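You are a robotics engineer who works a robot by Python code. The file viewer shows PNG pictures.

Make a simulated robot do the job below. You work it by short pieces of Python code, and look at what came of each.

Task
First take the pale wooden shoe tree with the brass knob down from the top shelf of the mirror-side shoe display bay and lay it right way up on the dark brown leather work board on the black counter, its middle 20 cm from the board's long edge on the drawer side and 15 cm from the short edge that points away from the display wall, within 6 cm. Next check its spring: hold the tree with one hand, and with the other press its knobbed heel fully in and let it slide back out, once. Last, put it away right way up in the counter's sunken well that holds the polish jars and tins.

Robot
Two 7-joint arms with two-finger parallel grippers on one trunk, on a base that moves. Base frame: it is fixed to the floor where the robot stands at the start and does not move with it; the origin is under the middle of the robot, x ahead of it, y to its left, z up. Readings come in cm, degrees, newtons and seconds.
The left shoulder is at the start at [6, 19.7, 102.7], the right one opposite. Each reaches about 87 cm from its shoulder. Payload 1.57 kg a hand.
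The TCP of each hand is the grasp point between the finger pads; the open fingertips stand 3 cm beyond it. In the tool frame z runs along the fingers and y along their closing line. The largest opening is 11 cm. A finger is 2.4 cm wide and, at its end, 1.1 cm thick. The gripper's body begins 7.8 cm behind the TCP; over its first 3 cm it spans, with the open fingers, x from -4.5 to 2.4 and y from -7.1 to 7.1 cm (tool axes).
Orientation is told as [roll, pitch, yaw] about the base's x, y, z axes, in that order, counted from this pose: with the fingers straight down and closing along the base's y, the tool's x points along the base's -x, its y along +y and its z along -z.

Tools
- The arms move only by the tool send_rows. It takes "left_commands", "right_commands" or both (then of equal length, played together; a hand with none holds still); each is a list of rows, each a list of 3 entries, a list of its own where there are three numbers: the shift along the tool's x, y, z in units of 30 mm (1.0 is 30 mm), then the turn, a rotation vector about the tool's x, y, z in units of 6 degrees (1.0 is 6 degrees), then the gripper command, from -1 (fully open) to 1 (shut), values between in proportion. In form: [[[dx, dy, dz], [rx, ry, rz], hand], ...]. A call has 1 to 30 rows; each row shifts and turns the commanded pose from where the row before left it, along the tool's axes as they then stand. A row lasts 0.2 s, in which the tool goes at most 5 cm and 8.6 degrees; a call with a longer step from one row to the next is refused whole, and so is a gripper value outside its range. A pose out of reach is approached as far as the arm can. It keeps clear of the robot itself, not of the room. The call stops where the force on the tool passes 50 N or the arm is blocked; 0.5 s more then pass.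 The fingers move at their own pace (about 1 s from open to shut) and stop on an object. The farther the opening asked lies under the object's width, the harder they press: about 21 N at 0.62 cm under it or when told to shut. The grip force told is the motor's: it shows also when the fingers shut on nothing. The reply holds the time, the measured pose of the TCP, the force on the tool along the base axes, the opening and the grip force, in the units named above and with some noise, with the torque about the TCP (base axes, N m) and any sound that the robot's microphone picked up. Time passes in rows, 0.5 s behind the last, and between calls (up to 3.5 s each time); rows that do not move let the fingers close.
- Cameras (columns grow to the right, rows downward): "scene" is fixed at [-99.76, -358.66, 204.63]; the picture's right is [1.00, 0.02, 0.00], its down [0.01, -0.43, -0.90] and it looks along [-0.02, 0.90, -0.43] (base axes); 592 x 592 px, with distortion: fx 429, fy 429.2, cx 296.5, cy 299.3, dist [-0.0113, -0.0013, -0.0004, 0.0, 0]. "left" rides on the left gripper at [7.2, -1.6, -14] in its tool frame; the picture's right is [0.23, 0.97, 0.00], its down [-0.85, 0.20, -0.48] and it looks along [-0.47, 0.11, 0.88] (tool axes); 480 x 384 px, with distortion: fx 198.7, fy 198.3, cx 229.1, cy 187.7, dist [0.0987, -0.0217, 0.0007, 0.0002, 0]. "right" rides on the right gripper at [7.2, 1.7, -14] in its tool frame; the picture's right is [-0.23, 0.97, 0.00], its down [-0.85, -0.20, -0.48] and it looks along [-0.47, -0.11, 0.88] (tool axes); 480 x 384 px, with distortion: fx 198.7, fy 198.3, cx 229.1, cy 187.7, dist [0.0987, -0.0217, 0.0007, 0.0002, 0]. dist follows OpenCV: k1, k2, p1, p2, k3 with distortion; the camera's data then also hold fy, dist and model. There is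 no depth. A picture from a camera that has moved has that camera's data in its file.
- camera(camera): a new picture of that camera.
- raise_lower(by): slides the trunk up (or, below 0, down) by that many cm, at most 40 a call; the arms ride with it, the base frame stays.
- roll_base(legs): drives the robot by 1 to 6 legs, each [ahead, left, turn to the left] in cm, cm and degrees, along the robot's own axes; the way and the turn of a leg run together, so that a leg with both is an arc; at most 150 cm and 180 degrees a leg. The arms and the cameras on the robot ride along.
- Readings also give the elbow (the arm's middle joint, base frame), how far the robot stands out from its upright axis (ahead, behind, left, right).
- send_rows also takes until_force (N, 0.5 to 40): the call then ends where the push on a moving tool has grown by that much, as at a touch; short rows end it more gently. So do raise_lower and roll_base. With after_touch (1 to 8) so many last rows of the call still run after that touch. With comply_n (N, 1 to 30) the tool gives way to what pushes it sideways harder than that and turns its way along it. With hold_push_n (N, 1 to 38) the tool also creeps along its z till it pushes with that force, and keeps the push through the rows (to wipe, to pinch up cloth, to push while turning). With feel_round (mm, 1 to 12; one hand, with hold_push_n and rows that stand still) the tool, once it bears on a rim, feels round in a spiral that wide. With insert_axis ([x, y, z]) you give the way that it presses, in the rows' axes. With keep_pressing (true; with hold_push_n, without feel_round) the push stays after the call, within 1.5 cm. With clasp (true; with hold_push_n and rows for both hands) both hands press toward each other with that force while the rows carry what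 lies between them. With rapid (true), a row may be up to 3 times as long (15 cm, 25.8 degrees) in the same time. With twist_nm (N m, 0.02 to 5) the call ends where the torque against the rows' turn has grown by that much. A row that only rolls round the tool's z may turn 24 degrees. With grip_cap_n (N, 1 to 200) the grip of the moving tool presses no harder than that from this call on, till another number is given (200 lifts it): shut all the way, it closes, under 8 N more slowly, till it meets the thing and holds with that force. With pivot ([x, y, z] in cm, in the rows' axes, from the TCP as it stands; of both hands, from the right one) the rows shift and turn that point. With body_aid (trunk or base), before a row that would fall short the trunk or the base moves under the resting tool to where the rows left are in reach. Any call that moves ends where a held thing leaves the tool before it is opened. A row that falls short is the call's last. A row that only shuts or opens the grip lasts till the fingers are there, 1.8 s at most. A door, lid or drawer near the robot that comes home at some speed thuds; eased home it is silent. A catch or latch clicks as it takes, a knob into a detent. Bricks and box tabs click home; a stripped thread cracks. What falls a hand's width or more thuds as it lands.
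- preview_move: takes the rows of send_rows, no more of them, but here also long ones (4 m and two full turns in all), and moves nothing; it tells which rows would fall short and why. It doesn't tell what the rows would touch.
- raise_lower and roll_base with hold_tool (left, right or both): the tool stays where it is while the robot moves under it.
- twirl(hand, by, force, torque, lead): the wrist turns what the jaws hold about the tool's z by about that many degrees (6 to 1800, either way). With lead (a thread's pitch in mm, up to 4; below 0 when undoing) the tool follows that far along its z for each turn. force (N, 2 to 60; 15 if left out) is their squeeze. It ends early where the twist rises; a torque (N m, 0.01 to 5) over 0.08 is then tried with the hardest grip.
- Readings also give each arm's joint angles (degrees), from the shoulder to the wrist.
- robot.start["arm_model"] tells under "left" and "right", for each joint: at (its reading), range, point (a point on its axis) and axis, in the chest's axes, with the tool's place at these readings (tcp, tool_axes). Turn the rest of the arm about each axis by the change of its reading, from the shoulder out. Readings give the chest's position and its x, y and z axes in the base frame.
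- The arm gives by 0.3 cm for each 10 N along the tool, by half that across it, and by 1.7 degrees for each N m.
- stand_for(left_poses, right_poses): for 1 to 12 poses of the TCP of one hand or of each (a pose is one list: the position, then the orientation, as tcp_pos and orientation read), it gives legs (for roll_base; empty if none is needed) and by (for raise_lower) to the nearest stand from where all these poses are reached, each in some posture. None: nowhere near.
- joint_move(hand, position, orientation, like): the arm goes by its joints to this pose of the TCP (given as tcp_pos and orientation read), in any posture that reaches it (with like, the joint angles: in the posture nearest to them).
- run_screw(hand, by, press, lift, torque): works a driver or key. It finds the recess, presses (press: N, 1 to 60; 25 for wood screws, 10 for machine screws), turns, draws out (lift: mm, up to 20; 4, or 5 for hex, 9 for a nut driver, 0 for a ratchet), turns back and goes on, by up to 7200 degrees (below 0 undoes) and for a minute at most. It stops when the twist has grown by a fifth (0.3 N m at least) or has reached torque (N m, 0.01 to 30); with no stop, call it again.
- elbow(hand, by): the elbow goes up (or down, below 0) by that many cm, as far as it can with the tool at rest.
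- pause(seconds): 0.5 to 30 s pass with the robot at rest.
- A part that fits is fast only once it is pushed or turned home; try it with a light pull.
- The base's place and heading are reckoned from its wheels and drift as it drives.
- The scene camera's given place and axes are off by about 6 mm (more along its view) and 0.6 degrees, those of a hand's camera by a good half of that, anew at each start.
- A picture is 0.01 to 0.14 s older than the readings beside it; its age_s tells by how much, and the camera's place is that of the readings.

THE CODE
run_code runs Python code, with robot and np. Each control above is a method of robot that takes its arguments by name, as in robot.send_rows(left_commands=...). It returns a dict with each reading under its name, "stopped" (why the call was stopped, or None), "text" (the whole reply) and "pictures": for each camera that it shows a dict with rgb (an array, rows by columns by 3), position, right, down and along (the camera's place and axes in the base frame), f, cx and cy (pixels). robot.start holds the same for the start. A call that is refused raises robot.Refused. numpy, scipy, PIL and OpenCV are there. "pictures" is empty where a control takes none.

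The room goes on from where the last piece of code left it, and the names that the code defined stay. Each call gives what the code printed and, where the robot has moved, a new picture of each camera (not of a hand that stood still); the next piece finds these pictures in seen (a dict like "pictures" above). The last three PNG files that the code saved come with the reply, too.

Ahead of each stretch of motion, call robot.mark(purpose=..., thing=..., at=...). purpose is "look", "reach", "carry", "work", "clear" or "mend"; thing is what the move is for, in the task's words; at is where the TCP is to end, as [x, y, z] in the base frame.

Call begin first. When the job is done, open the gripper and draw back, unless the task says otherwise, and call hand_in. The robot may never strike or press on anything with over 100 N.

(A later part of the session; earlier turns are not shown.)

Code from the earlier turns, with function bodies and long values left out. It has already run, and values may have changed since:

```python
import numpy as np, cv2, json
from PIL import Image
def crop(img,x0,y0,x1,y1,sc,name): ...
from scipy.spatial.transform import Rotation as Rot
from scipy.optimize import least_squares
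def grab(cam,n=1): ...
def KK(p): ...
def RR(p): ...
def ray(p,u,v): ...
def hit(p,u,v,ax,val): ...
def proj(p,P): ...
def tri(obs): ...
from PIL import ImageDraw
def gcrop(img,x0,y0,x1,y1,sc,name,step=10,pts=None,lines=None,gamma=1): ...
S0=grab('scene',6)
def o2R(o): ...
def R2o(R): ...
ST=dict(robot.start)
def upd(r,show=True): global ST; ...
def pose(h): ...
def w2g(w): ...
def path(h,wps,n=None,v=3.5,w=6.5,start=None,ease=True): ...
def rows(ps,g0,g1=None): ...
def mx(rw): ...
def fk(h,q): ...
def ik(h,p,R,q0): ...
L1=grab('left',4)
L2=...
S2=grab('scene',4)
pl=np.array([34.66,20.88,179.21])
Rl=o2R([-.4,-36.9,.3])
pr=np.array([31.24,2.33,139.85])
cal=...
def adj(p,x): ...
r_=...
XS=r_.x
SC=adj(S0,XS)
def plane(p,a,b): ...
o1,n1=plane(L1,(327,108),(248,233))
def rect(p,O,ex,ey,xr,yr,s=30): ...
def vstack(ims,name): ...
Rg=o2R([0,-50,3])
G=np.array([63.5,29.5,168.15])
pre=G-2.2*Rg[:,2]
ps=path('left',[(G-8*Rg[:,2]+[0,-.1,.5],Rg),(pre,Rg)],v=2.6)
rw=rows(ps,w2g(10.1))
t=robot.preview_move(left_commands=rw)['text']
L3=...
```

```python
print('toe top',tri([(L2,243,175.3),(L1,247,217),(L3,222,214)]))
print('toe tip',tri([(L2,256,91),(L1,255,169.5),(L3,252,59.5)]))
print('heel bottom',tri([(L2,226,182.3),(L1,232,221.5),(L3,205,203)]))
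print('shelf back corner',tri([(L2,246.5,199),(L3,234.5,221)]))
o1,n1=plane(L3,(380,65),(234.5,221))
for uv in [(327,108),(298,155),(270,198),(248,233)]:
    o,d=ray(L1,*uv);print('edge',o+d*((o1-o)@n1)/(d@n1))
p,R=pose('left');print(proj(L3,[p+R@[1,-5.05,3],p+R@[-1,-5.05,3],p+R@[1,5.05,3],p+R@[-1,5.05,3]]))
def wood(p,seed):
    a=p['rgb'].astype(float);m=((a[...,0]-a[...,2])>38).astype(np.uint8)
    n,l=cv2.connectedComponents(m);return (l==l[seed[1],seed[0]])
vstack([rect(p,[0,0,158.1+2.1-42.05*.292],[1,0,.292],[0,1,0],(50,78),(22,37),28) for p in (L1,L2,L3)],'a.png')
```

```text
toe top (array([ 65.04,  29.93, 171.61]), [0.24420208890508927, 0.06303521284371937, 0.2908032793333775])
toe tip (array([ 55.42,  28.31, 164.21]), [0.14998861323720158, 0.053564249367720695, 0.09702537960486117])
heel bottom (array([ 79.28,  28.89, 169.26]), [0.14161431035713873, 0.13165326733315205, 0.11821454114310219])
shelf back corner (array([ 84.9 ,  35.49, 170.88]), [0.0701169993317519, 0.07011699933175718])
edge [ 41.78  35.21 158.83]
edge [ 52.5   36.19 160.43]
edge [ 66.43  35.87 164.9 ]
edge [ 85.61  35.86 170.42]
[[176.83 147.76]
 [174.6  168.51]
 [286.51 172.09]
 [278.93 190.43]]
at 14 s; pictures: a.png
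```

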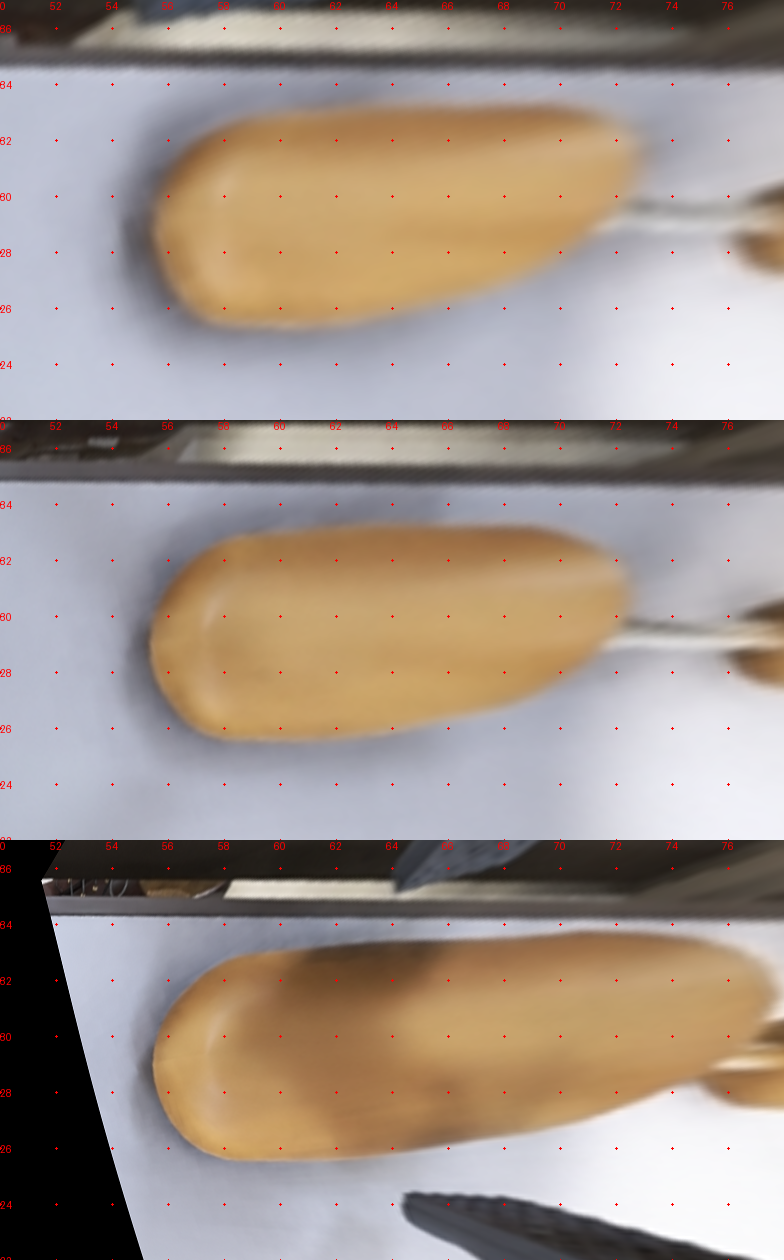

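```python
G=np.array([63.3,29.6,168.05])
ps=path('left',[(G,Rg)],n=4,ease=False)
r=upd(robot.send_rows(left_commands=rows(ps,w2g(10.1)),until_force=8),False)
def brief(r,hs=('left',)):
    print('t',r.get('time'),'stopped',r['stopped'],[l for l in r['text'].split('\n') if not l.startswith(('left_','right_','time','trunk','robot x','stands','chest','left joints','right joints'))])
    for h in hs: print(' ',h,r[h+'_tcp_pos'],r[h+'_orientation'],'F',r[h+'_contact_force'],'M',r[h+'_moment'],'w',r[h+'_gripper_width'],r[h+'_grip_force'],'q',r[h+'_joint angles'])
brief(r)
Z=lambda g:[[0,0,0],[0,0,0],float(g)]
if r['stopped'] is None:
    r=upd(robot.send_rows(left_commands=[Z(1)]),False);brief(r)
    L4=grab('left',3);gcrop(L4['rgb'],100,20,380,260,4,'a.png',20)
    PG=pose('left')
```

```text
t 15.4 stopped None []
  left [63.51, 29.77, 167.99] [0.0, -50.2, 3.2] F [-0.8, 0.4, 0.2] M [0.0, 0.01, 0.01] w 10.1 0.0 q [23.8, 13.7, 15.2, 61.2, 2.6, 55.6, -7.9]
t 16.9 stopped None []
  left [63.47, 29.71, 167.88] [-0.1, -50.1, 3.3] F [0.3, 0.8, 0.2] M [0.01, 0.01, 0.0] w 7.3 20.3 q [23.8, 13.6, 15.2, 61.4, 2.6, 55.6, -7.9]
at 17 s; pictures: scene, left, a.png
```

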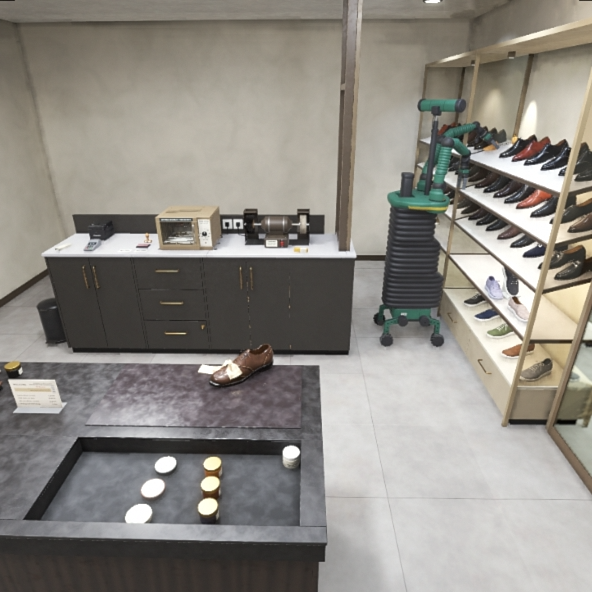

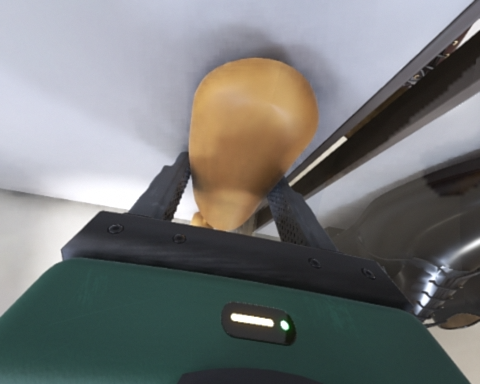

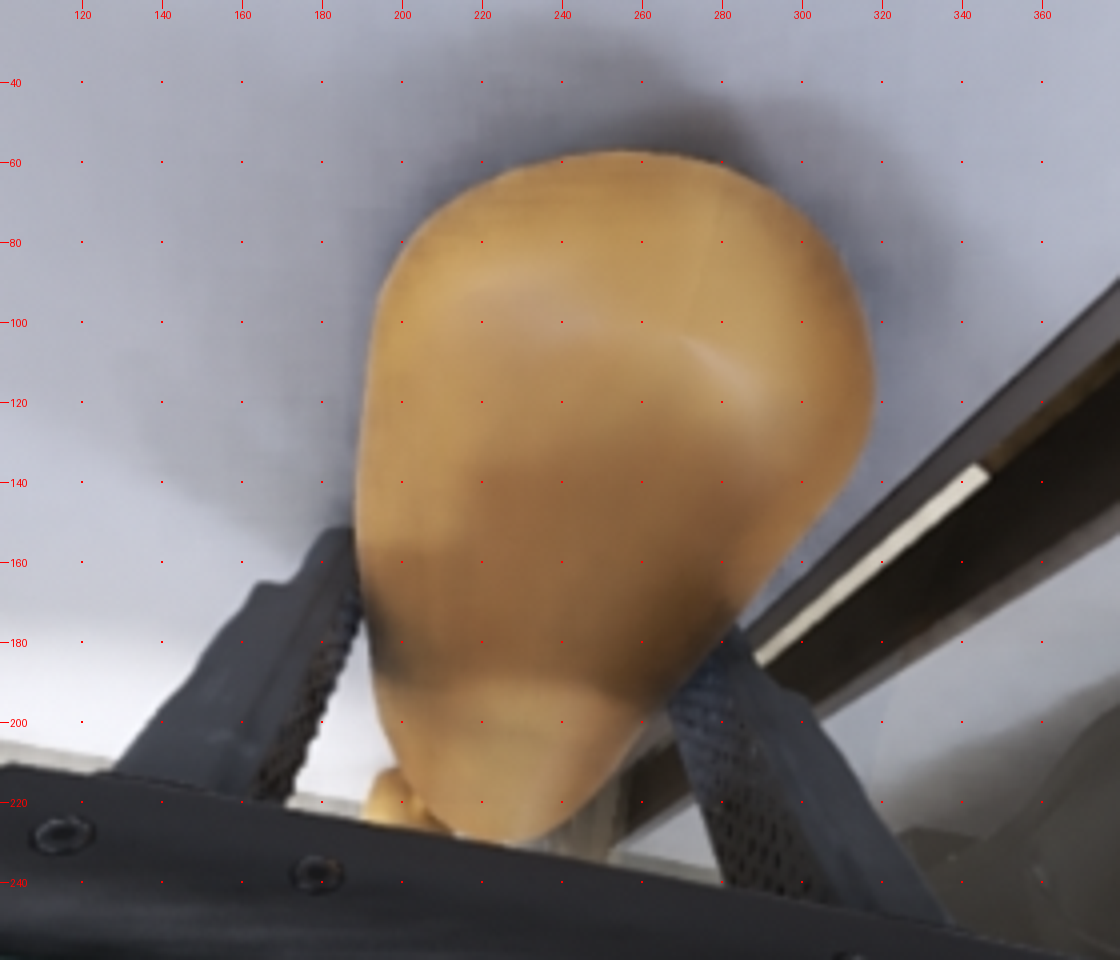

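```python
p,R=pose('left')
ps=path('left',[(p+[-.6,-.2,2],R),(p+[-3.5,-2,4],R)],n=6)
robot.mark(purpose='carry',thing='shoe tree off the top shelf',at=[float(x) for x in ps[-1][0]])
r=upd(robot.send_rows(left_commands=rows(ps,1)),False);brief(r)
L5=grab('left',3);S3=adj(grab('scene',3),XS)
gcrop(L5['rgb'],100,20,380,260,4,'a.png',20)
vstack([rect(S3,[0,27.5,0],[1,0,0],[0,0,1],(38,90),(156,190),20)],'b.png')
```

```text
t 18.5 stopped None []
  left [59.8, 27.66, 172.08] [-0.2, -50.1, 3.4] F [-1.1, 0.4, -2.7] M [-0.01, -0.06, 0.01] w 7.28 20.9 q [22.9, 9.1, 15.1, 58.9, 2.4, 62.4, -5.9]
at 18 s; pictures: scene, left, a.png, b.png
```

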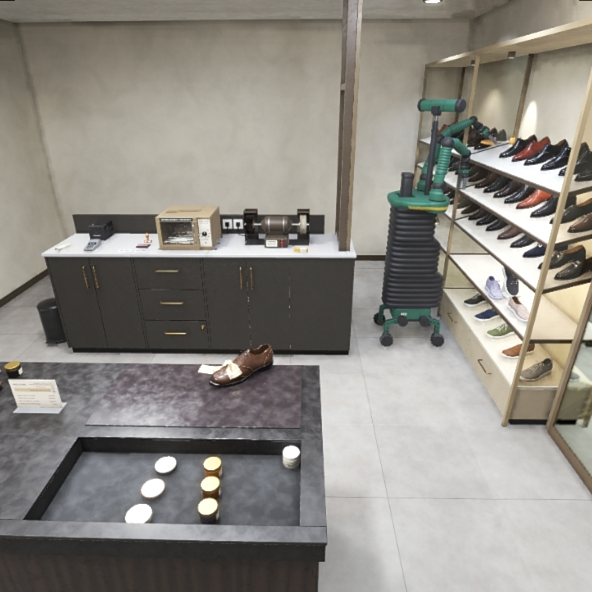

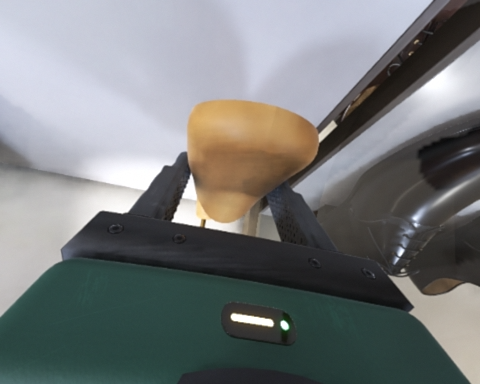

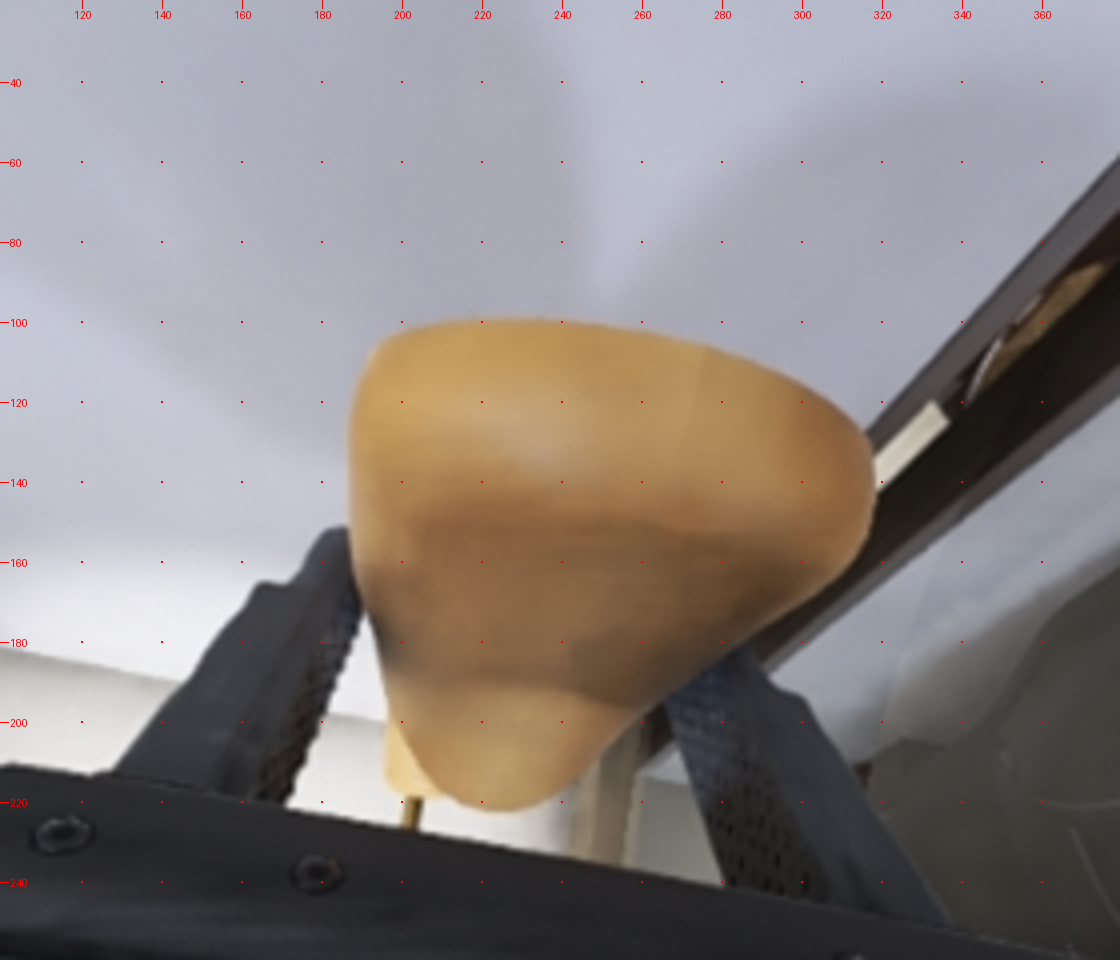

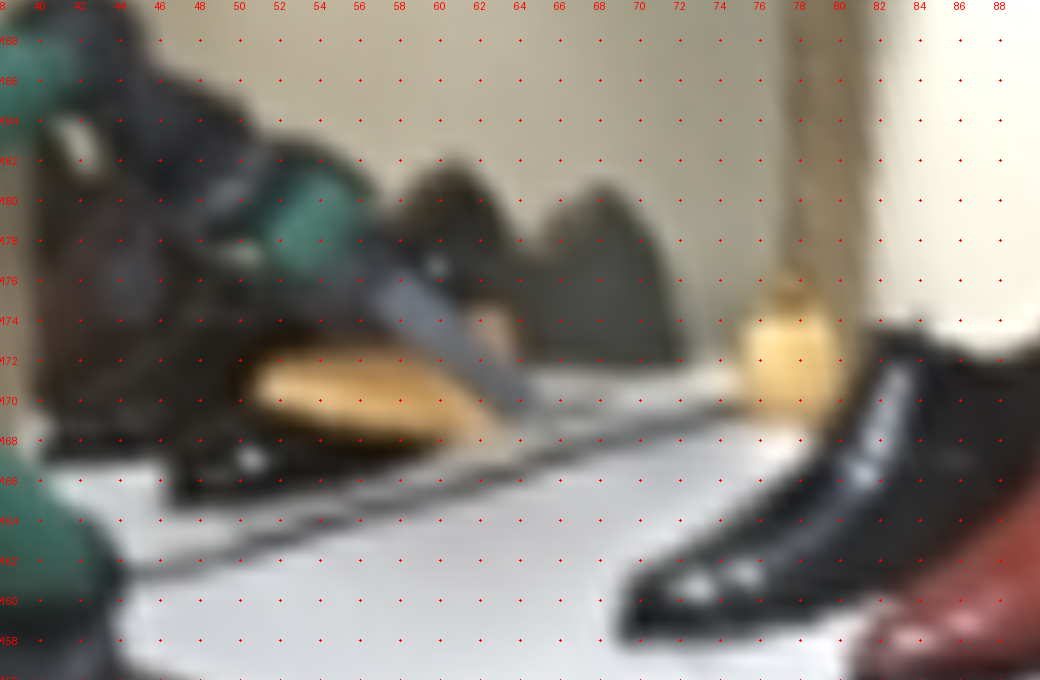

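```python
r=upd(robot.pause(seconds=1.0))
L6=grab('left',1);print(np.abs(L6['rgb'][90:230,180:330].astype(float)-L5['rgb'][90:230,180:330]).mean())
```

```text
time: 19.5
left_tcp_pos: [59.82, 27.69, 172.08]
left_orientation: [-0.2, -50.1, 3.4]
left_contact_force: [-1.5, 0.2, -2.9]
left_mean force: [-0.62, -0.16, -2.49]
left_moment: [-0.01, -0.03, 0.0]
left_gripper_width: 7.28
left_grip_force: 20.1
left_joint angles: [23.0, 9.1, 15.1, 58.8, 2.5, 62.4, -6.0]
left_elbow: [13.87, 21.97, 172.79]
right_tcp_pos: [31.24, 2.35, 139.86]
right_orientation: [-0.2, 0.1, 0.0]
right_contact_force: [-0.5, -0.1, -0.4]
right_mean force: [-0.21, 0.36, 0.05]
right_moment: [0.02, 0.0, 0.0]
right_gripper_width: 10.98
right_grip_force: 0.0
right_joint angles: [-14.4, 0.2, 27.1, 114.1, -0.1, 65.8, 41.5]
right_elbow: [8.95, -17.41, 173.83]
trunk travel left (down, up): [-92.2, 6.8]
robot x, y, heading: [-0.27, -0.24, 0.1]
stands out: [63.1, 29.0, 33.1, 27.7]
chest position: [0.18, 0.21, 142.63]
chest axes: [[1.0, 0.0, -0.0016], [0.0, 1.0, -0.001], [0.0016, 0.001, 1.0]]
1.811
at 19 s; pictures: scene
```

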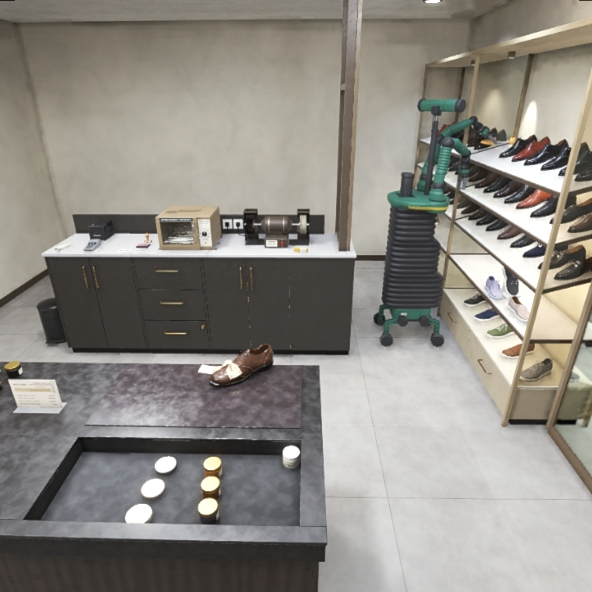

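```python
p,R=pose('left')
D=np.array([54.5,26.6,165.3])
ps=path('left',[(D+[.6,.1,1.5],R),(D,R)],n=12)
robot.mark(purpose='mend',thing='shoe tree that pivoted in the grip',at=[float(x) for x in D])
r=upd(robot.send_rows(left_commands=rows(ps,1),until_force=7),False);brief(r)
L6=grab('left',3);S3=adj(grab('scene',3),XS)
gcrop(L6['rgb'],100,20,380,260,4,'a.png',20)
vstack([rect(S3,[0,26.5,0],[1,0,0],[0,0,1],(34,86),(156,190),20)],'b.png')
```

```text
t 23.6 stopped None []
  left [54.43, 26.56, 165.37] [0.5, -50.3, 2.8] F [-0.1, 0.9, 3.6] M [0.2, -0.03, -0.02] w 7.25 19.6 q [25.1, -7.1, 12.5, 90.3, 11.1, 47.1, -12.8]
at 24 s; pictures: scene, left, a.png, b.png
```

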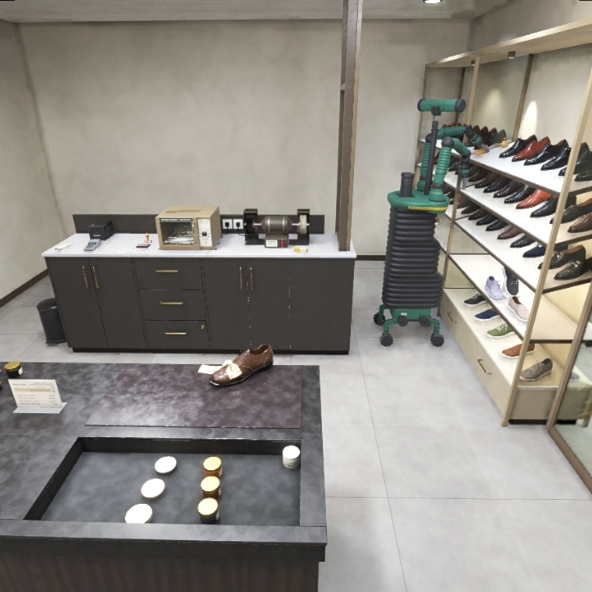

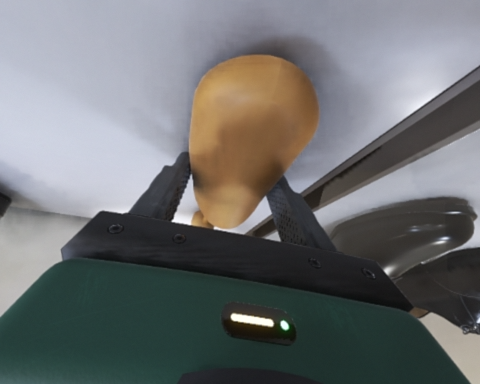

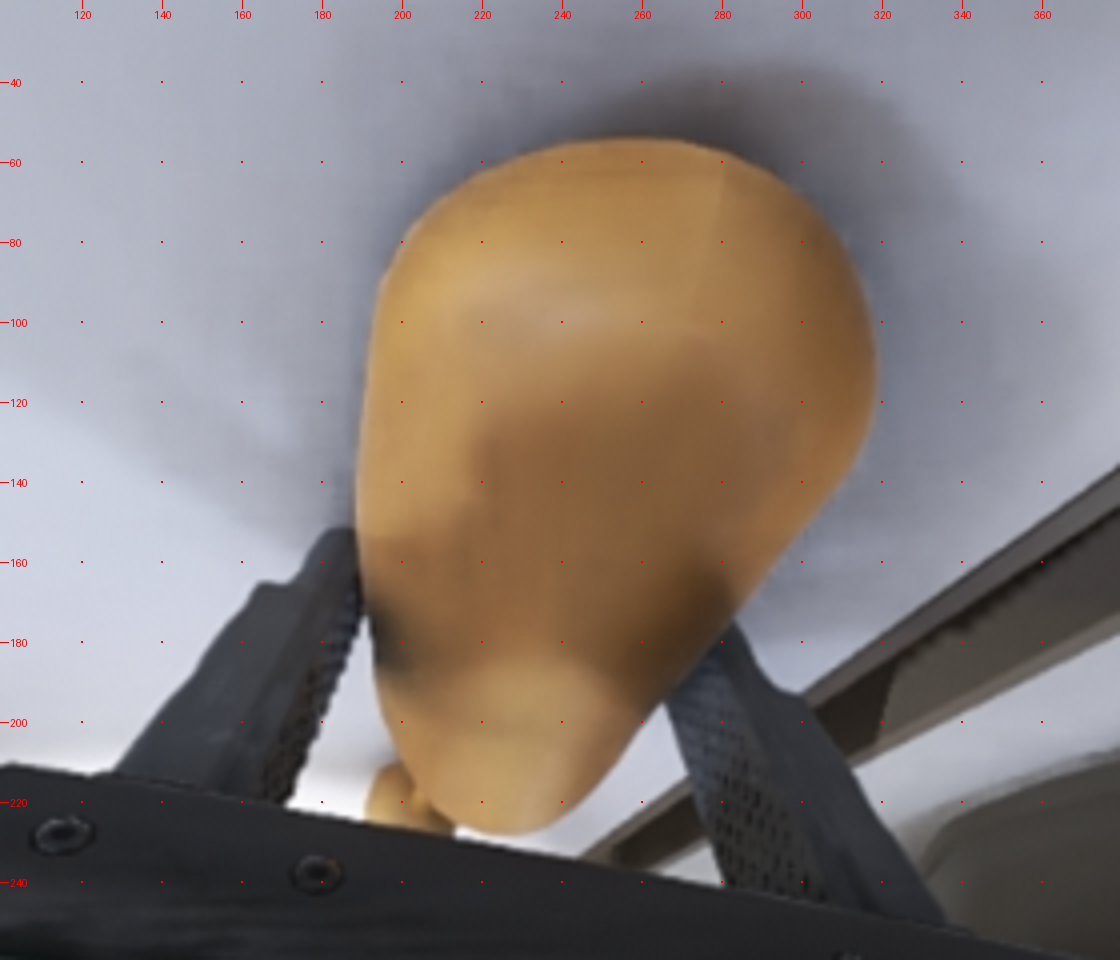

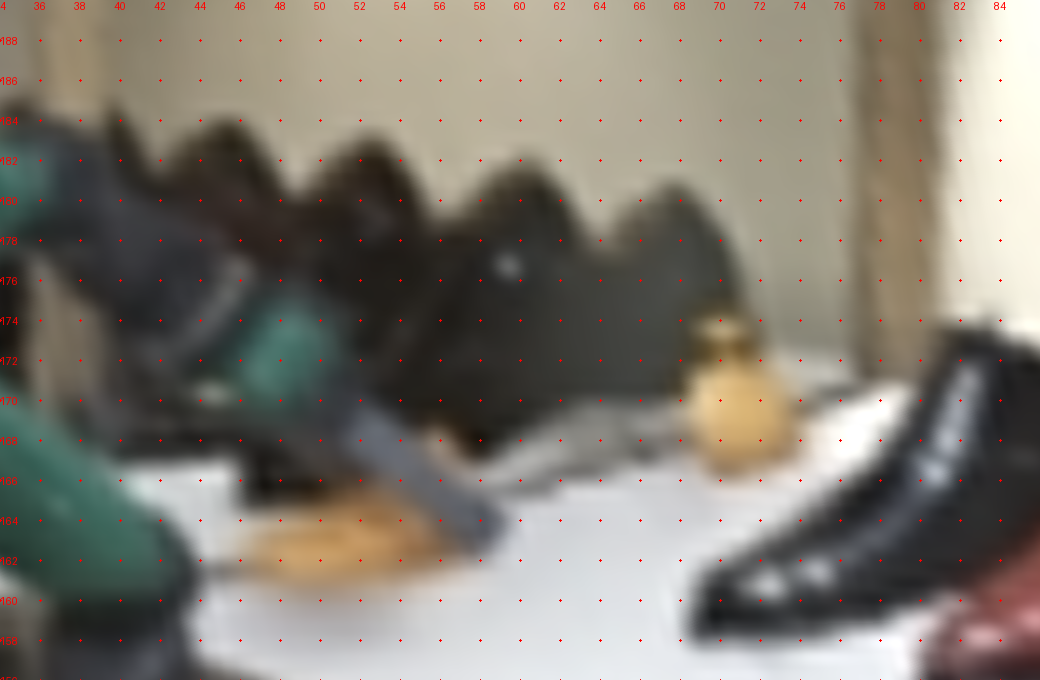

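```python
Rg2=o2R([0,-34,0.5]);G2=np.array([60.1,26.3,167.1])
p,R=pose('left')
ps=path('left',[((p+G2)/2+[0,0,.5],[0,-42,1.7]),(G2,Rg2)],n=7)
rw=[Z(w2g(9.8))]+rows(ps,w2g(9.8))
t=robot.preview_move(left_commands=rw)['text'];print(t)
if t.startswith('every'):
    robot.mark(purpose='mend',thing='shoe tree, new grip on its tube',at=[float(x) for x in G2])
    r=upd(robot.send_rows(left_commands=rw),False);brief(r)
    L7=grab('left',3);S3=adj(grab('scene',3),XS)
    gcrop(L7['rgb'],100,0,380,260,4,'a.png',20)
    vstack([rect(S3,[0,26.3,0],[1,0,0],[0,0,1],(34,86),(156,190),20)],'b.png')
```

```text
every row is in reach
t 26.6 stopped None []
  left [60.09, 26.27, 167.06] [-0.4, -33.6, 0.5] F [0.5, 0.2, -0.2] M [0.03, 0.01, 0.0] w 9.85 0.1 q [17.1, 22.2, 15.6, 41.2, -3.2, 83.6, -4.7]
at 27 s; pictures: scene, left, a.png, b.png
```

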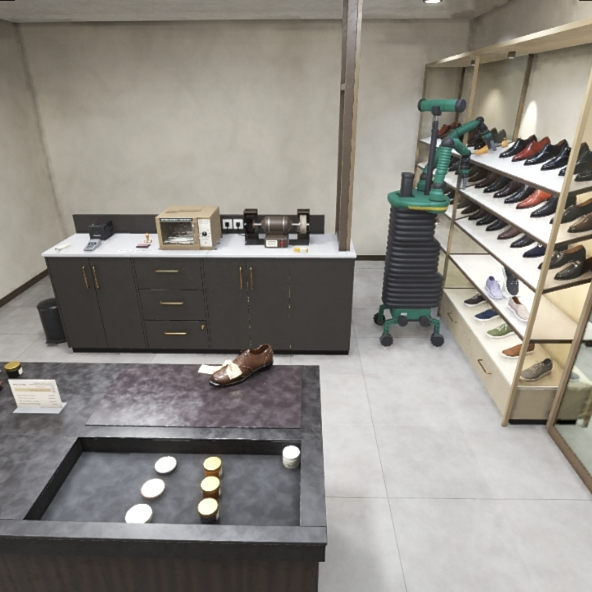

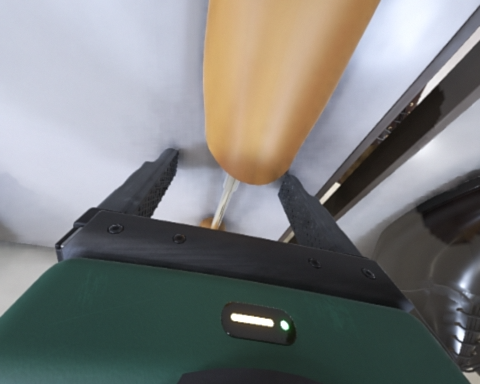

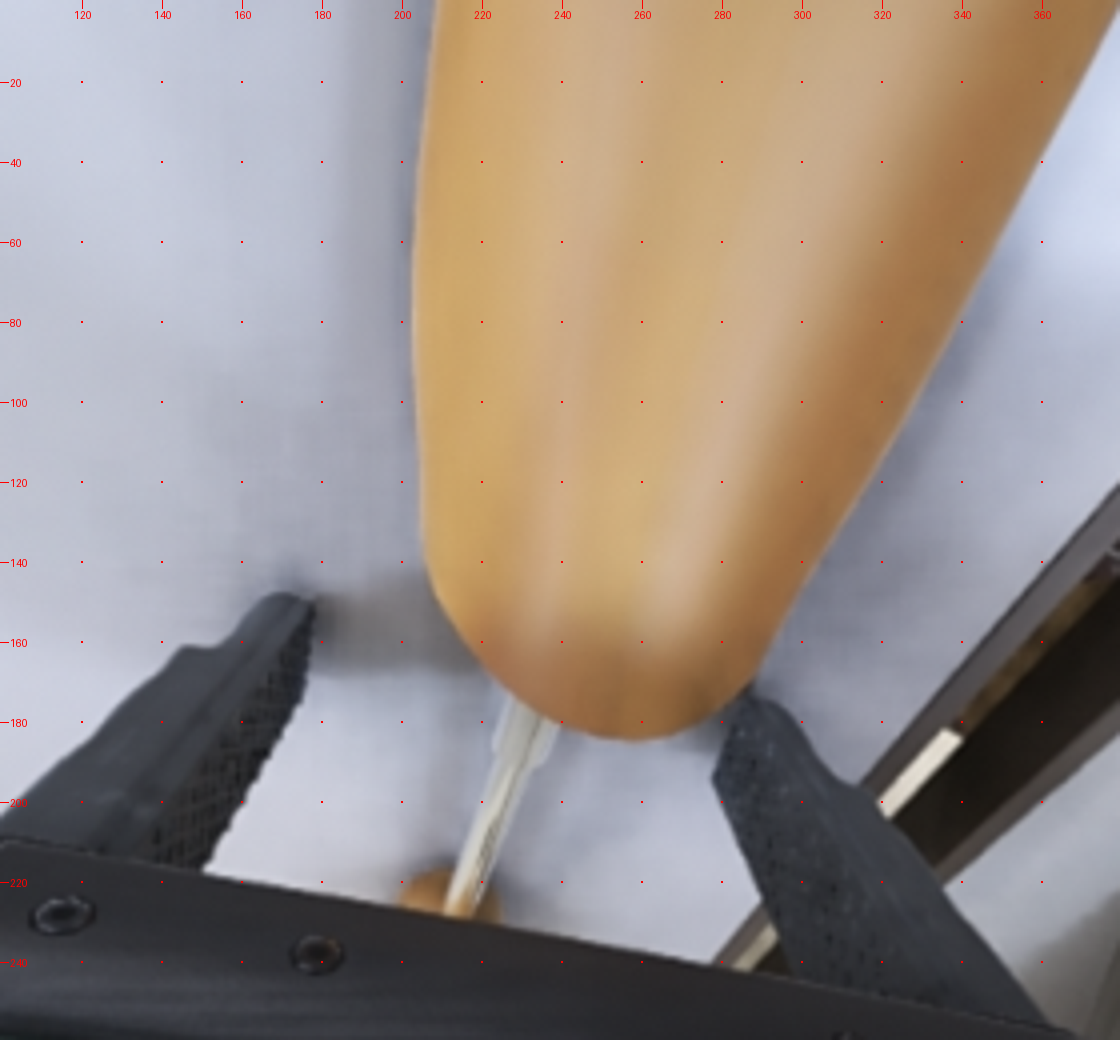

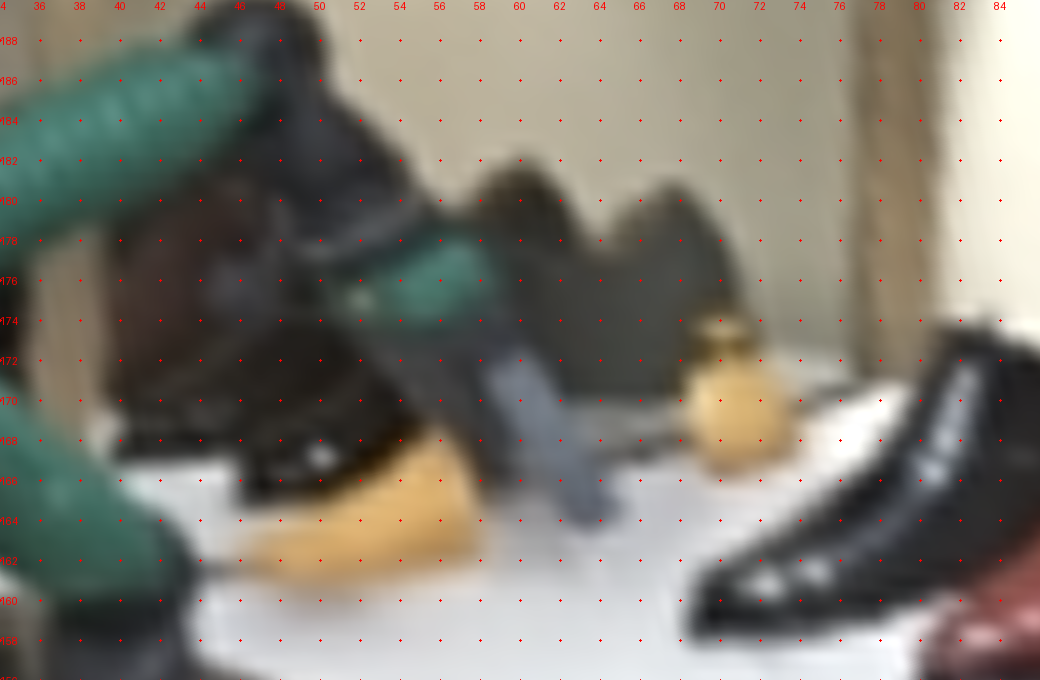

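```python
def hitpl(p,u,v,O,n):
    o,d=ray(p,u,v);return o+d*((np.array(O)-o)@n)/(d@n)
O=np.array([42.05,0,158.1]);nS=np.array([-.28,0,.96]);eS=np.array([.96,0,.28])
p,R=pose('left')
for name,uv,hs in [('sleeve end',(229.5,189),(2,2.5,3,3.5)),('sl L',(223,184),(2.5,)),('sl R',(236,188),(2.5,)),('rod L',(218,205),(2.5,)),('rod R',(226.5,207),(2.5,)),('rod@heel',(215,227),(2,2.5,3,3.5)),('block top',(255,184.5),(5.8,6.3))]:
    for h in hs:
        X=hitpl(L7,*uv,O+h*nS,nS);print(name,h,X,'u',round((X-O)@eS,2),'tool',R.T@(X-p))
print(tri([(L7,255,184.5),(L6,226,228)]))
gcrop(L7['rgb'],190,160,260,235,13,'a.png')
```

```text
sleeve end 2 [ 62.34  26.53 166.1 ] u 21.72 tool [-1.34  0.25  2.04]
sleeve end 2.5 [ 61.71  26.45 166.44] u 21.2 tool [-1.    0.18  1.41]
sleeve end 3 [ 61.08  26.37 166.77] u 20.69 tool [-0.66  0.1   0.78]
sleeve end 3.5 [ 60.44  26.29 167.11] u 20.18 tool [-0.32  0.02  0.15]
sl L 2.5 [ 61.29  25.77 166.31] u 20.77 tool [-0.58 -0.5   1.28]
sl R 2.5 [ 61.42  26.97 166.36] u 20.91 tool [-0.73  0.7   1.32]
rod L 2.5 [ 64.12  25.88 167.14] u 23.72 tool [-3.4  -0.41  2.16]
rod R 2.5 [ 64.16  26.74 167.15] u 23.76 tool [-3.44  0.45  2.17]
rod@heel 2 [ 68.71  26.34 167.96] u 28.35 tool [-7.68  0.02  4.02]
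rod@heel 2.5 [ 67.83  26.27 168.22] u 27.58 tool [-7.09 -0.05  3.31]
rod@heel 3 [ 66.94  26.2  168.49] u 26.81 tool [-6.5  -0.12  2.61]
rod@heel 3.5 [ 66.06  26.12 168.75] u 26.03 tool [-5.91 -0.19  1.9 ]
block top 5.8 [ 56.7   27.35 168.42] u 16.96 tool [ 2.06  1.09 -3.01]
block top 6.3 [ 56.12  27.19 168.77] u 16.49 tool [ 2.36  0.93 -3.62]
(array([ 56.14,  27.24, 168.75]), [0.043188357450068035, 0.043188357450064864])
at 27 s; pictures: a.png
```

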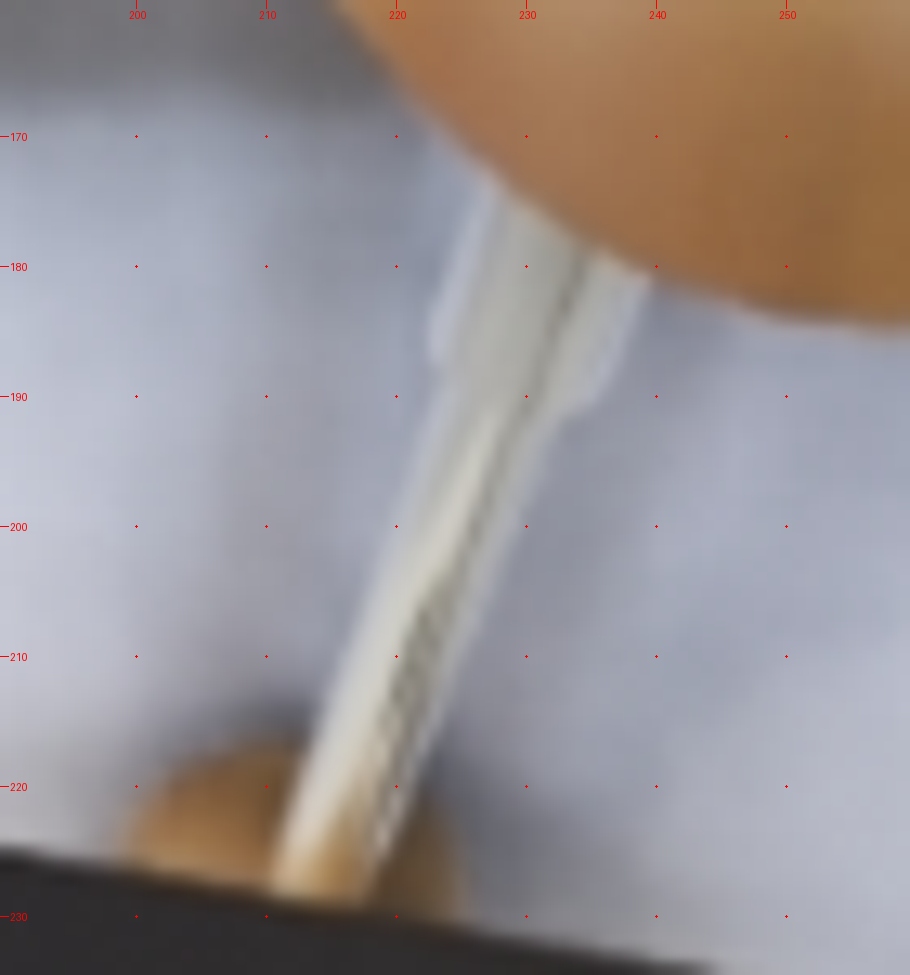

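```python
p,R=pose('left')
ps=path('left',[(p-.42*eS+[0,.08,0],R)],n=2,ease=False)
r=upd(robot.send_rows(left_commands=rows(ps,1)+[Z(1)]*4),False);brief(r)
L8=grab('left',2);PG2=pose('left')
if 0.7<r['left_gripper_width']<1.6 and r['left_grip_force']>15:
    p,R=pose('left')
    ps=path('left',[(p+[-1.2,-.2,1.7],R),(p+[-5,-2,3.3],R)],n=6)
    robot.mark(purpose='carry',thing='shoe tree off the top shelf',at=[float(x) for x in ps[-1][0]])
    r=upd(robot.send_rows(left_commands=rows(ps,1)),False);brief(r)
    L9=grab('left',2);S3=adj(grab('scene',3),XS)
    Image.fromarray(np.hstack([L8['rgb'][:260,100:400],L9['rgb'][:260,100:400]])).resize((1200,520)).save('a.png')
    vstack([rect(S3,[0,24.3,0],[1,0,0],[0,0,1],(34,86),(156,190),20)],'b.png')
```

```text
t 27.8 stopped None []
  left [59.74, 26.39, 167.03] [-0.7, -33.7, 0.7] F [-1.7, -0.9, 0.5] M [0.0, -0.02, -0.04] w 1.27 21.1 q [17.9, 20.9, 15.6, 43.7, -2.5, 82.4, -4.9]
t 29.6 stopped None []
  left [54.73, 24.47, 170.0] [-0.7, -33.8, 0.7] F [0.1, 0.4, -3.0] M [-0.01, -0.09, 0.04] w 1.26 20.8 q [18.7, 12.0, 15.8, 49.6, -0.6, 85.0, -3.9]
at 30 s; pictures: scene, left, a.png, b.png
```

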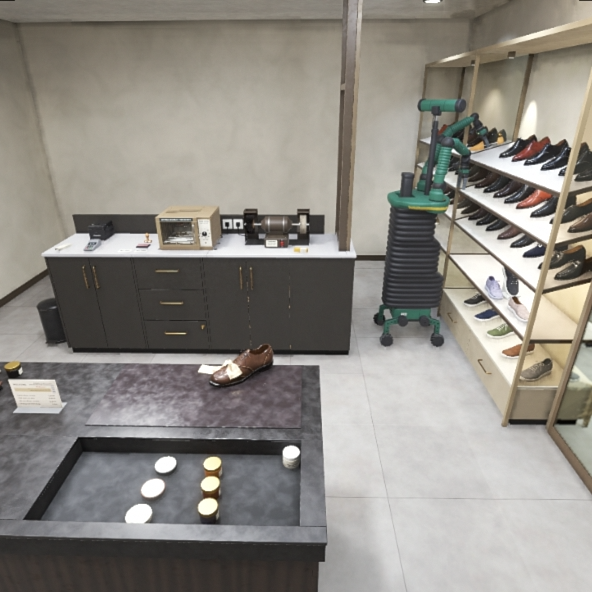

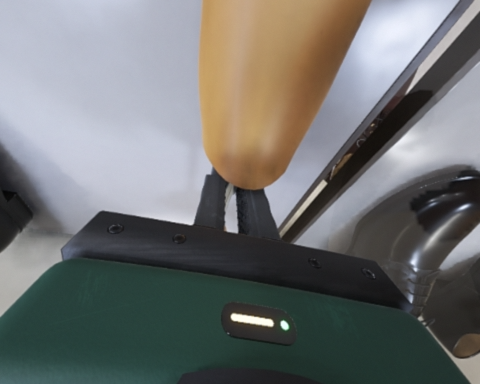

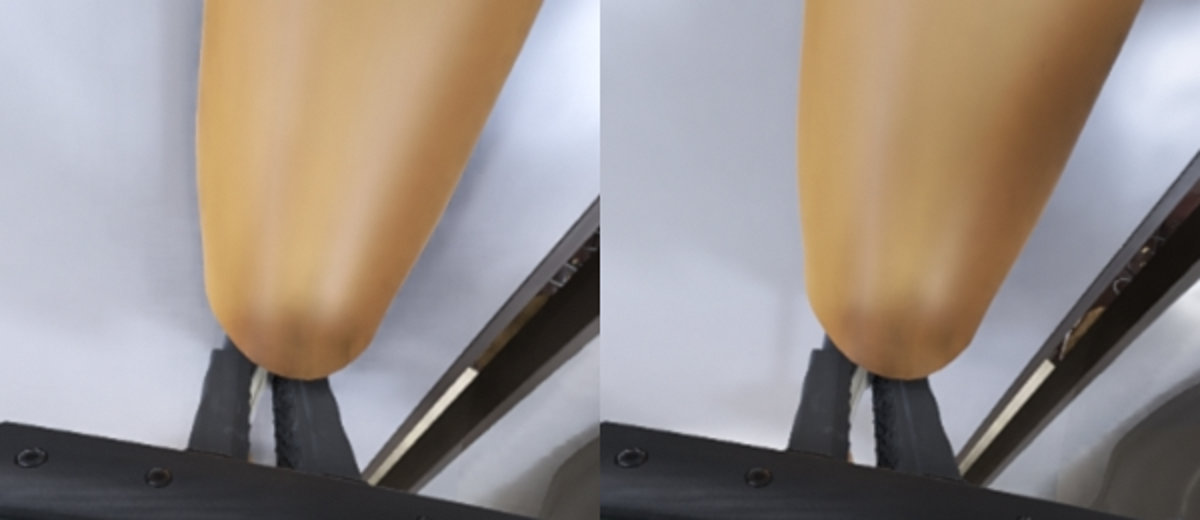

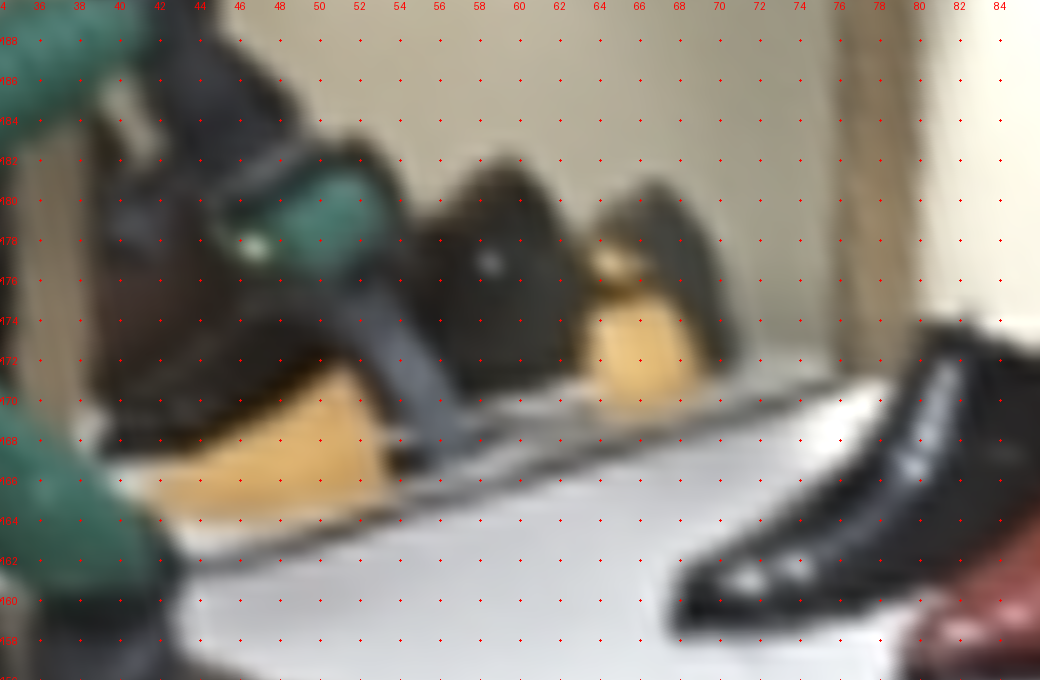

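```python
pg,Rg_=PG2
def sh(u,y,h): return O+u*eS+h*nS+np.array([0,26.35+y,0])
TP=np.array([sh(5,0,2),sh(7,3.6,2),sh(7,-3.6,2),sh(9,3,0),sh(9,-3,0),sh(17,4,0),sh(17,-3.5,0),sh(16.5,1,6.3),sh(32.8,0,0),sh(31,2,0),sh(31,-2,0),sh(32.5,0,8.5)])
TT=(TP-pg)@Rg_
psL=path('left',[([43,20,169.5],[0,-27,-22]),([33.5,18,166],[0,-19,-68]),([31.5,18,158],[0,-17.4,-90])],n=22)
psR=path('right',[([30,-14,141],[0,-8,35]),([30,-24,143],[0,-20,90])],n=22)
rl,rr=rows(psL,1),rows(psR,-1);print(mx(rl),mx(rr))
print(robot.preview_move(left_commands=rl,right_commands=rr)['text'])
ch=np.array(ST['chest position']);q=np.array(ST['left_joint angles'],float);q2=np.array(ST['right_joint angles'],float)
for (p,R),(p2,R2) in list(zip(psL,psR))[::2]:
    W=TT@R.T+p;q,e=ik('left',p-ch,R,q);q2,e2=ik('right',p2-ch,R2,q2)
    print(p,'post',np.linalg.norm(W[:,:2]-[41,36.5],axis=1).min().round(1),'xmax',W[:,0].max().round(1),'h',min([((w-O)@nS) for w in W if w[0]>39]+[99]).__round__(1),q.round(),round(e,2),q2.round(),round(e2,2))
print('cabinet',hit(SC,349,354,2,0),hit(SC,73,351.5,2,0),'top',hit(SC,356,257,2,92),'end post',hit(SC,503.5,426,2,0))
for z in (90,95,100):
    print(z,'counter',hit(SC,318.5,365,2,z),hit(SC,326,542,2,z),'board',hit(SC,85,424,2,z),hit(SC,300,427,2,z),hit(SC,302,365,2,z),hit(SC,125,364,2,z))
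    print('   well',hit(SC,78,437,2,z),hit(SC,300.5,440,2,z),hit(SC,299.5,525,2,z),hit(SC,23,519,2,z),'shoe',hit(SC,210,384,2,z+1),hit(SC,271,361,2,z+1),'sign',hit(SC,59,413,2,z),hit(SC,67,402,2,z))
```

```text
(22, np.float64(2.8113747070132713), np.float64(4.55755651838302)) (22, np.float64(2.5014723253408926), np.float64(4.559624042922584))
every row is in reach
[ 54.73  24.47 170.  ] post 8.8 xmax 68.5 h 4.2 [19. 12. 16. 50. -0. 85. -4.] 0.0 [-15.   1.  27. 114.  -0.  66.  42.] 0.0
[ 51.74  23.26 169.96] post 8.7 xmax 65.5 h 4.8 [ 21.   7.  16.  56.   4.  85. -10.] 0.0 [-13.  -4.  24. 118.   1.  65.  32.] 0.0
[ 46.74  21.26 169.77] post 10.2 xmax 60.1 h 5.5 [ 23.  -1.  14.  64.  11.  89. -19.] 0.0 [-12. -12.  17. 125.   3.  63.  13.] 0.0
[ 43.03  20.01 169.5 ] post 11.6 xmax 55.7 h 5.8 [ 23.  -5.  12.  68.  15.  94. -29.] 0.0 [-12. -18.   9. 130.   4.  63.  -4.] 0.0
[ 40.46  19.36 169.16] post 11.9 xmax 52.2 h 6.1 [ 23.  -7.  10.  70.  18.  97. -38.] 0.0 [-13. -18.   0. 131.   3.  62. -19.] 1.47
[ 38.27  18.82 168.69] post 12.0 xmax 48.7 h 6.2 [ 22.  -9.   8.  72.  20. 101. -48.] 0.0 [ -4. -18.   0. 130.   7.  63. -39.] 2.12
[ 36.43  18.4  168.06] post 11.8 xmax 45.6 h 6.1 [ 21. -10.   6.  74.  21. 104. -57.] 0.0 [  5. -18.   0. 130.  11.  65. -59.] 2.03
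[ 34.9   18.12 167.22] post 11.3 xmax 42.8 h 5.8 [ 20. -10.   5.  76.  22. 106. -65.] 0.0 [ 14. -18.   0. 130.  14.  68. -77.] 1.42
[ 33.64  18.   166.16] post 10.5 xmax 40.0 h 5.2 [ 19. -11.   5.  78.  21. 108. -74.] 0.0 [ 20. -18.  -0. 129.  16.  71. -93.] 0.46
[ 32.62  18.   164.03] post 9.6 xmax 37.3 h 99 [ 18. -12.   4.  83.  20. 108. -84.] 0.0 [  20.  -16.   -4.  127.   16.   74. -105.] 0.0
[ 31.82  18.   160.3 ] post 8.8 xmax 35.6 h 99 [ 17. -14.   3.  92.  19. 104. -95.] 0.0 [  19.  -14.   -7.  125.   16.   77. -116.] 0.0
[ 31.5  18.  158. ] post 8.4 xmax 35.5 h 99 [  16.  -14.    3.   97.   18.  101. -100.] 0.0 [  19.  -12.   -8.  124.   16.   78. -121.] 0.0
cabinet [-58.47 -36.56   0.  ] [-305.49  -33.61    0.  ] top [-57.8  -41.51  92.  ] end post [  38.73 -128.07    0.  ]
90 counter [ -92.01 -187.91   90.  ] [ -92.94 -277.65   90.  ] board [-184.57 -229.33   90.  ] [-100.58 -230.29   90.  ] [ -99.83 -187.94   90.  ] [-184.47 -187.55   90.  ]
   well [-183.96 -236.44   90.  ] [-100.36 -237.23   90.  ] [-100.53 -272.29   90.  ] [-184.33 -271.35   90.  ] shoe [-140.27 -204.43   91.  ] [-114.63 -186.1    91.  ] sign [-198.14 -223.     90.  ] [-198.33 -216.05   90.  ]
95 counter [ -92.35 -195.36   95.  ] [ -93.23 -281.18   95.  ] board [-180.87 -234.97   95.  ] [-100.55 -235.89   95.  ] [ -99.83 -195.38   95.  ] [-180.77 -195.01   95.  ]
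   well [-180.29 -241.77   95.  ] [-100.34 -242.53   95.  ] [-100.5  -276.06   95.  ] [-180.64 -275.15   95.  ] shoe [-138.49 -211.22   96.  ] [-113.97 -193.69   96.  ] sign [-193.85 -228.92   95.  ] [-194.03 -222.27   95.  ]
100 counter [ -92.69 -202.8   100.  ] [ -93.53 -284.72  100.  ] board [-177.17 -240.61  100.  ] [-100.51 -241.49  100.  ] [ -99.82 -202.83  100.  ] [-177.08 -202.47  100.  ]
   well [-176.62 -247.1   100.  ] [-100.31 -247.82  100.  ] [-100.47 -279.82  100.  ] [-176.95 -278.96  100.  ] shoe [-136.7  -218.01  101.  ] [-113.32 -201.29  101.  ] sign [-189.56 -234.84  100.  ] [-189.73 -228.49  100.  ]
at 30 s; pictures: scene
```

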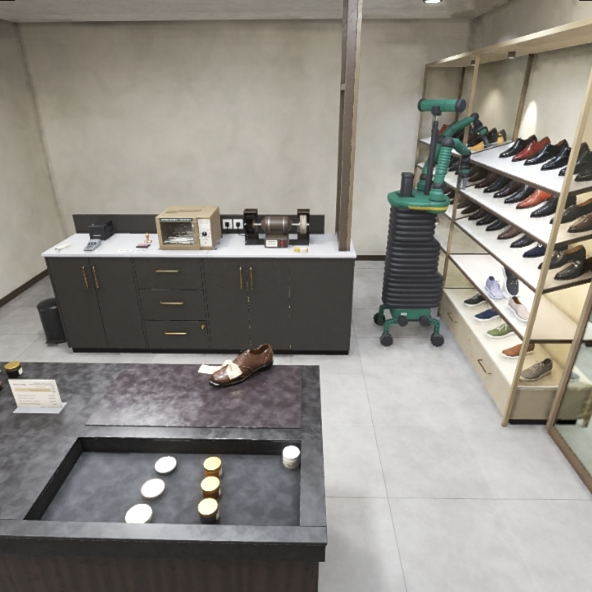

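```python
psR=path('right',[([31.8,-14,141.5],[0,-4,35]),([31.5,-24,144],[0,-20,90])],n=22)
rl,rr=rows(psL,1),rows(psR,1)
t=robot.preview_move(left_commands=rl,right_commands=rr)['text'];print(t)
if t.startswith('every'):
    robot.mark(purpose='carry',thing='shoe tree down from the top shelf',at=[31.5,18,134])
    r=upd(robot.send_rows(left_commands=rl,right_commands=rr),False);brief(r,('left','right'));print(r['stands out'])
    if r['stopped'] is None and r['stands out'][0]<39 and r['left_gripper_width']>1:
        r=upd(robot.raise_lower(by=-24))
```

```text
every row is in reach
t 36.6 stopped None []
  left [31.58, 17.87, 158.08] [0.1, -17.3, -89.8] F [0.1, 0.2, -2.9] M [-0.08, 0.05, 0.02] w 1.26 20.9 q [16.4, -14.6, 2.9, 96.9, 17.9, 101.2, -100.4]
  right [31.33, -24.07, 144.01] [-0.1, -20.4, 89.9] F [-0.4, -0.1, 0.1] M [0.04, -0.03, 0.0] w 0.0 16.1 q [92.3, 72.0, 127.2, 120.1, -38.5, 96.1, -45.9]
[37.1, 29.0, 31.7, 56.4]
time: 39.9
left_tcp_pos: [31.41, 18.02, 134.08]
left_orientation: [0.1, -17.3, -89.8]
left_contact_force: [-0.5, -0.5, -3.4]
left_moment: [-0.06, 0.0, -0.01]
left_gripper_width: 1.26
left_grip_force: 21.0
left_joint angles: [19.3, -14.5, 5.0, 96.4, 18.4, 101.7, -101.1]
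left_elbow: [2.23, 18.02, 149.34]
right_tcp_pos: [31.35, -24.19, 120.21]
right_orientation: [0.0, -20.4, 89.9]
right_contact_force: [-0.8, 0.9, 0.4]
right_moment: [0.05, 0.0, 0.0]
right_gripper_width: 0.0
right_grip_force: 16.2
right_joint angles: [92.7, 71.3, 127.0, 119.8, -38.0, 95.9, -46.5]
right_elbow: [7.51, -48.62, 130.55]
trunk travel left (down, up): [-68.2, 30.8]
robot x, y, heading: [-0.27, -0.24, 0.1]
stands out: [37.0, 29.0, 31.7, 56.3]
chest position: [0.1, -0.07, 118.61]
chest axes: [[1.0, 0.0, -0.0013], [0.0, 1.0, 0.001], [0.0013, -0.001, 1.0]]
at 40 s; pictures: scene, right, left
```

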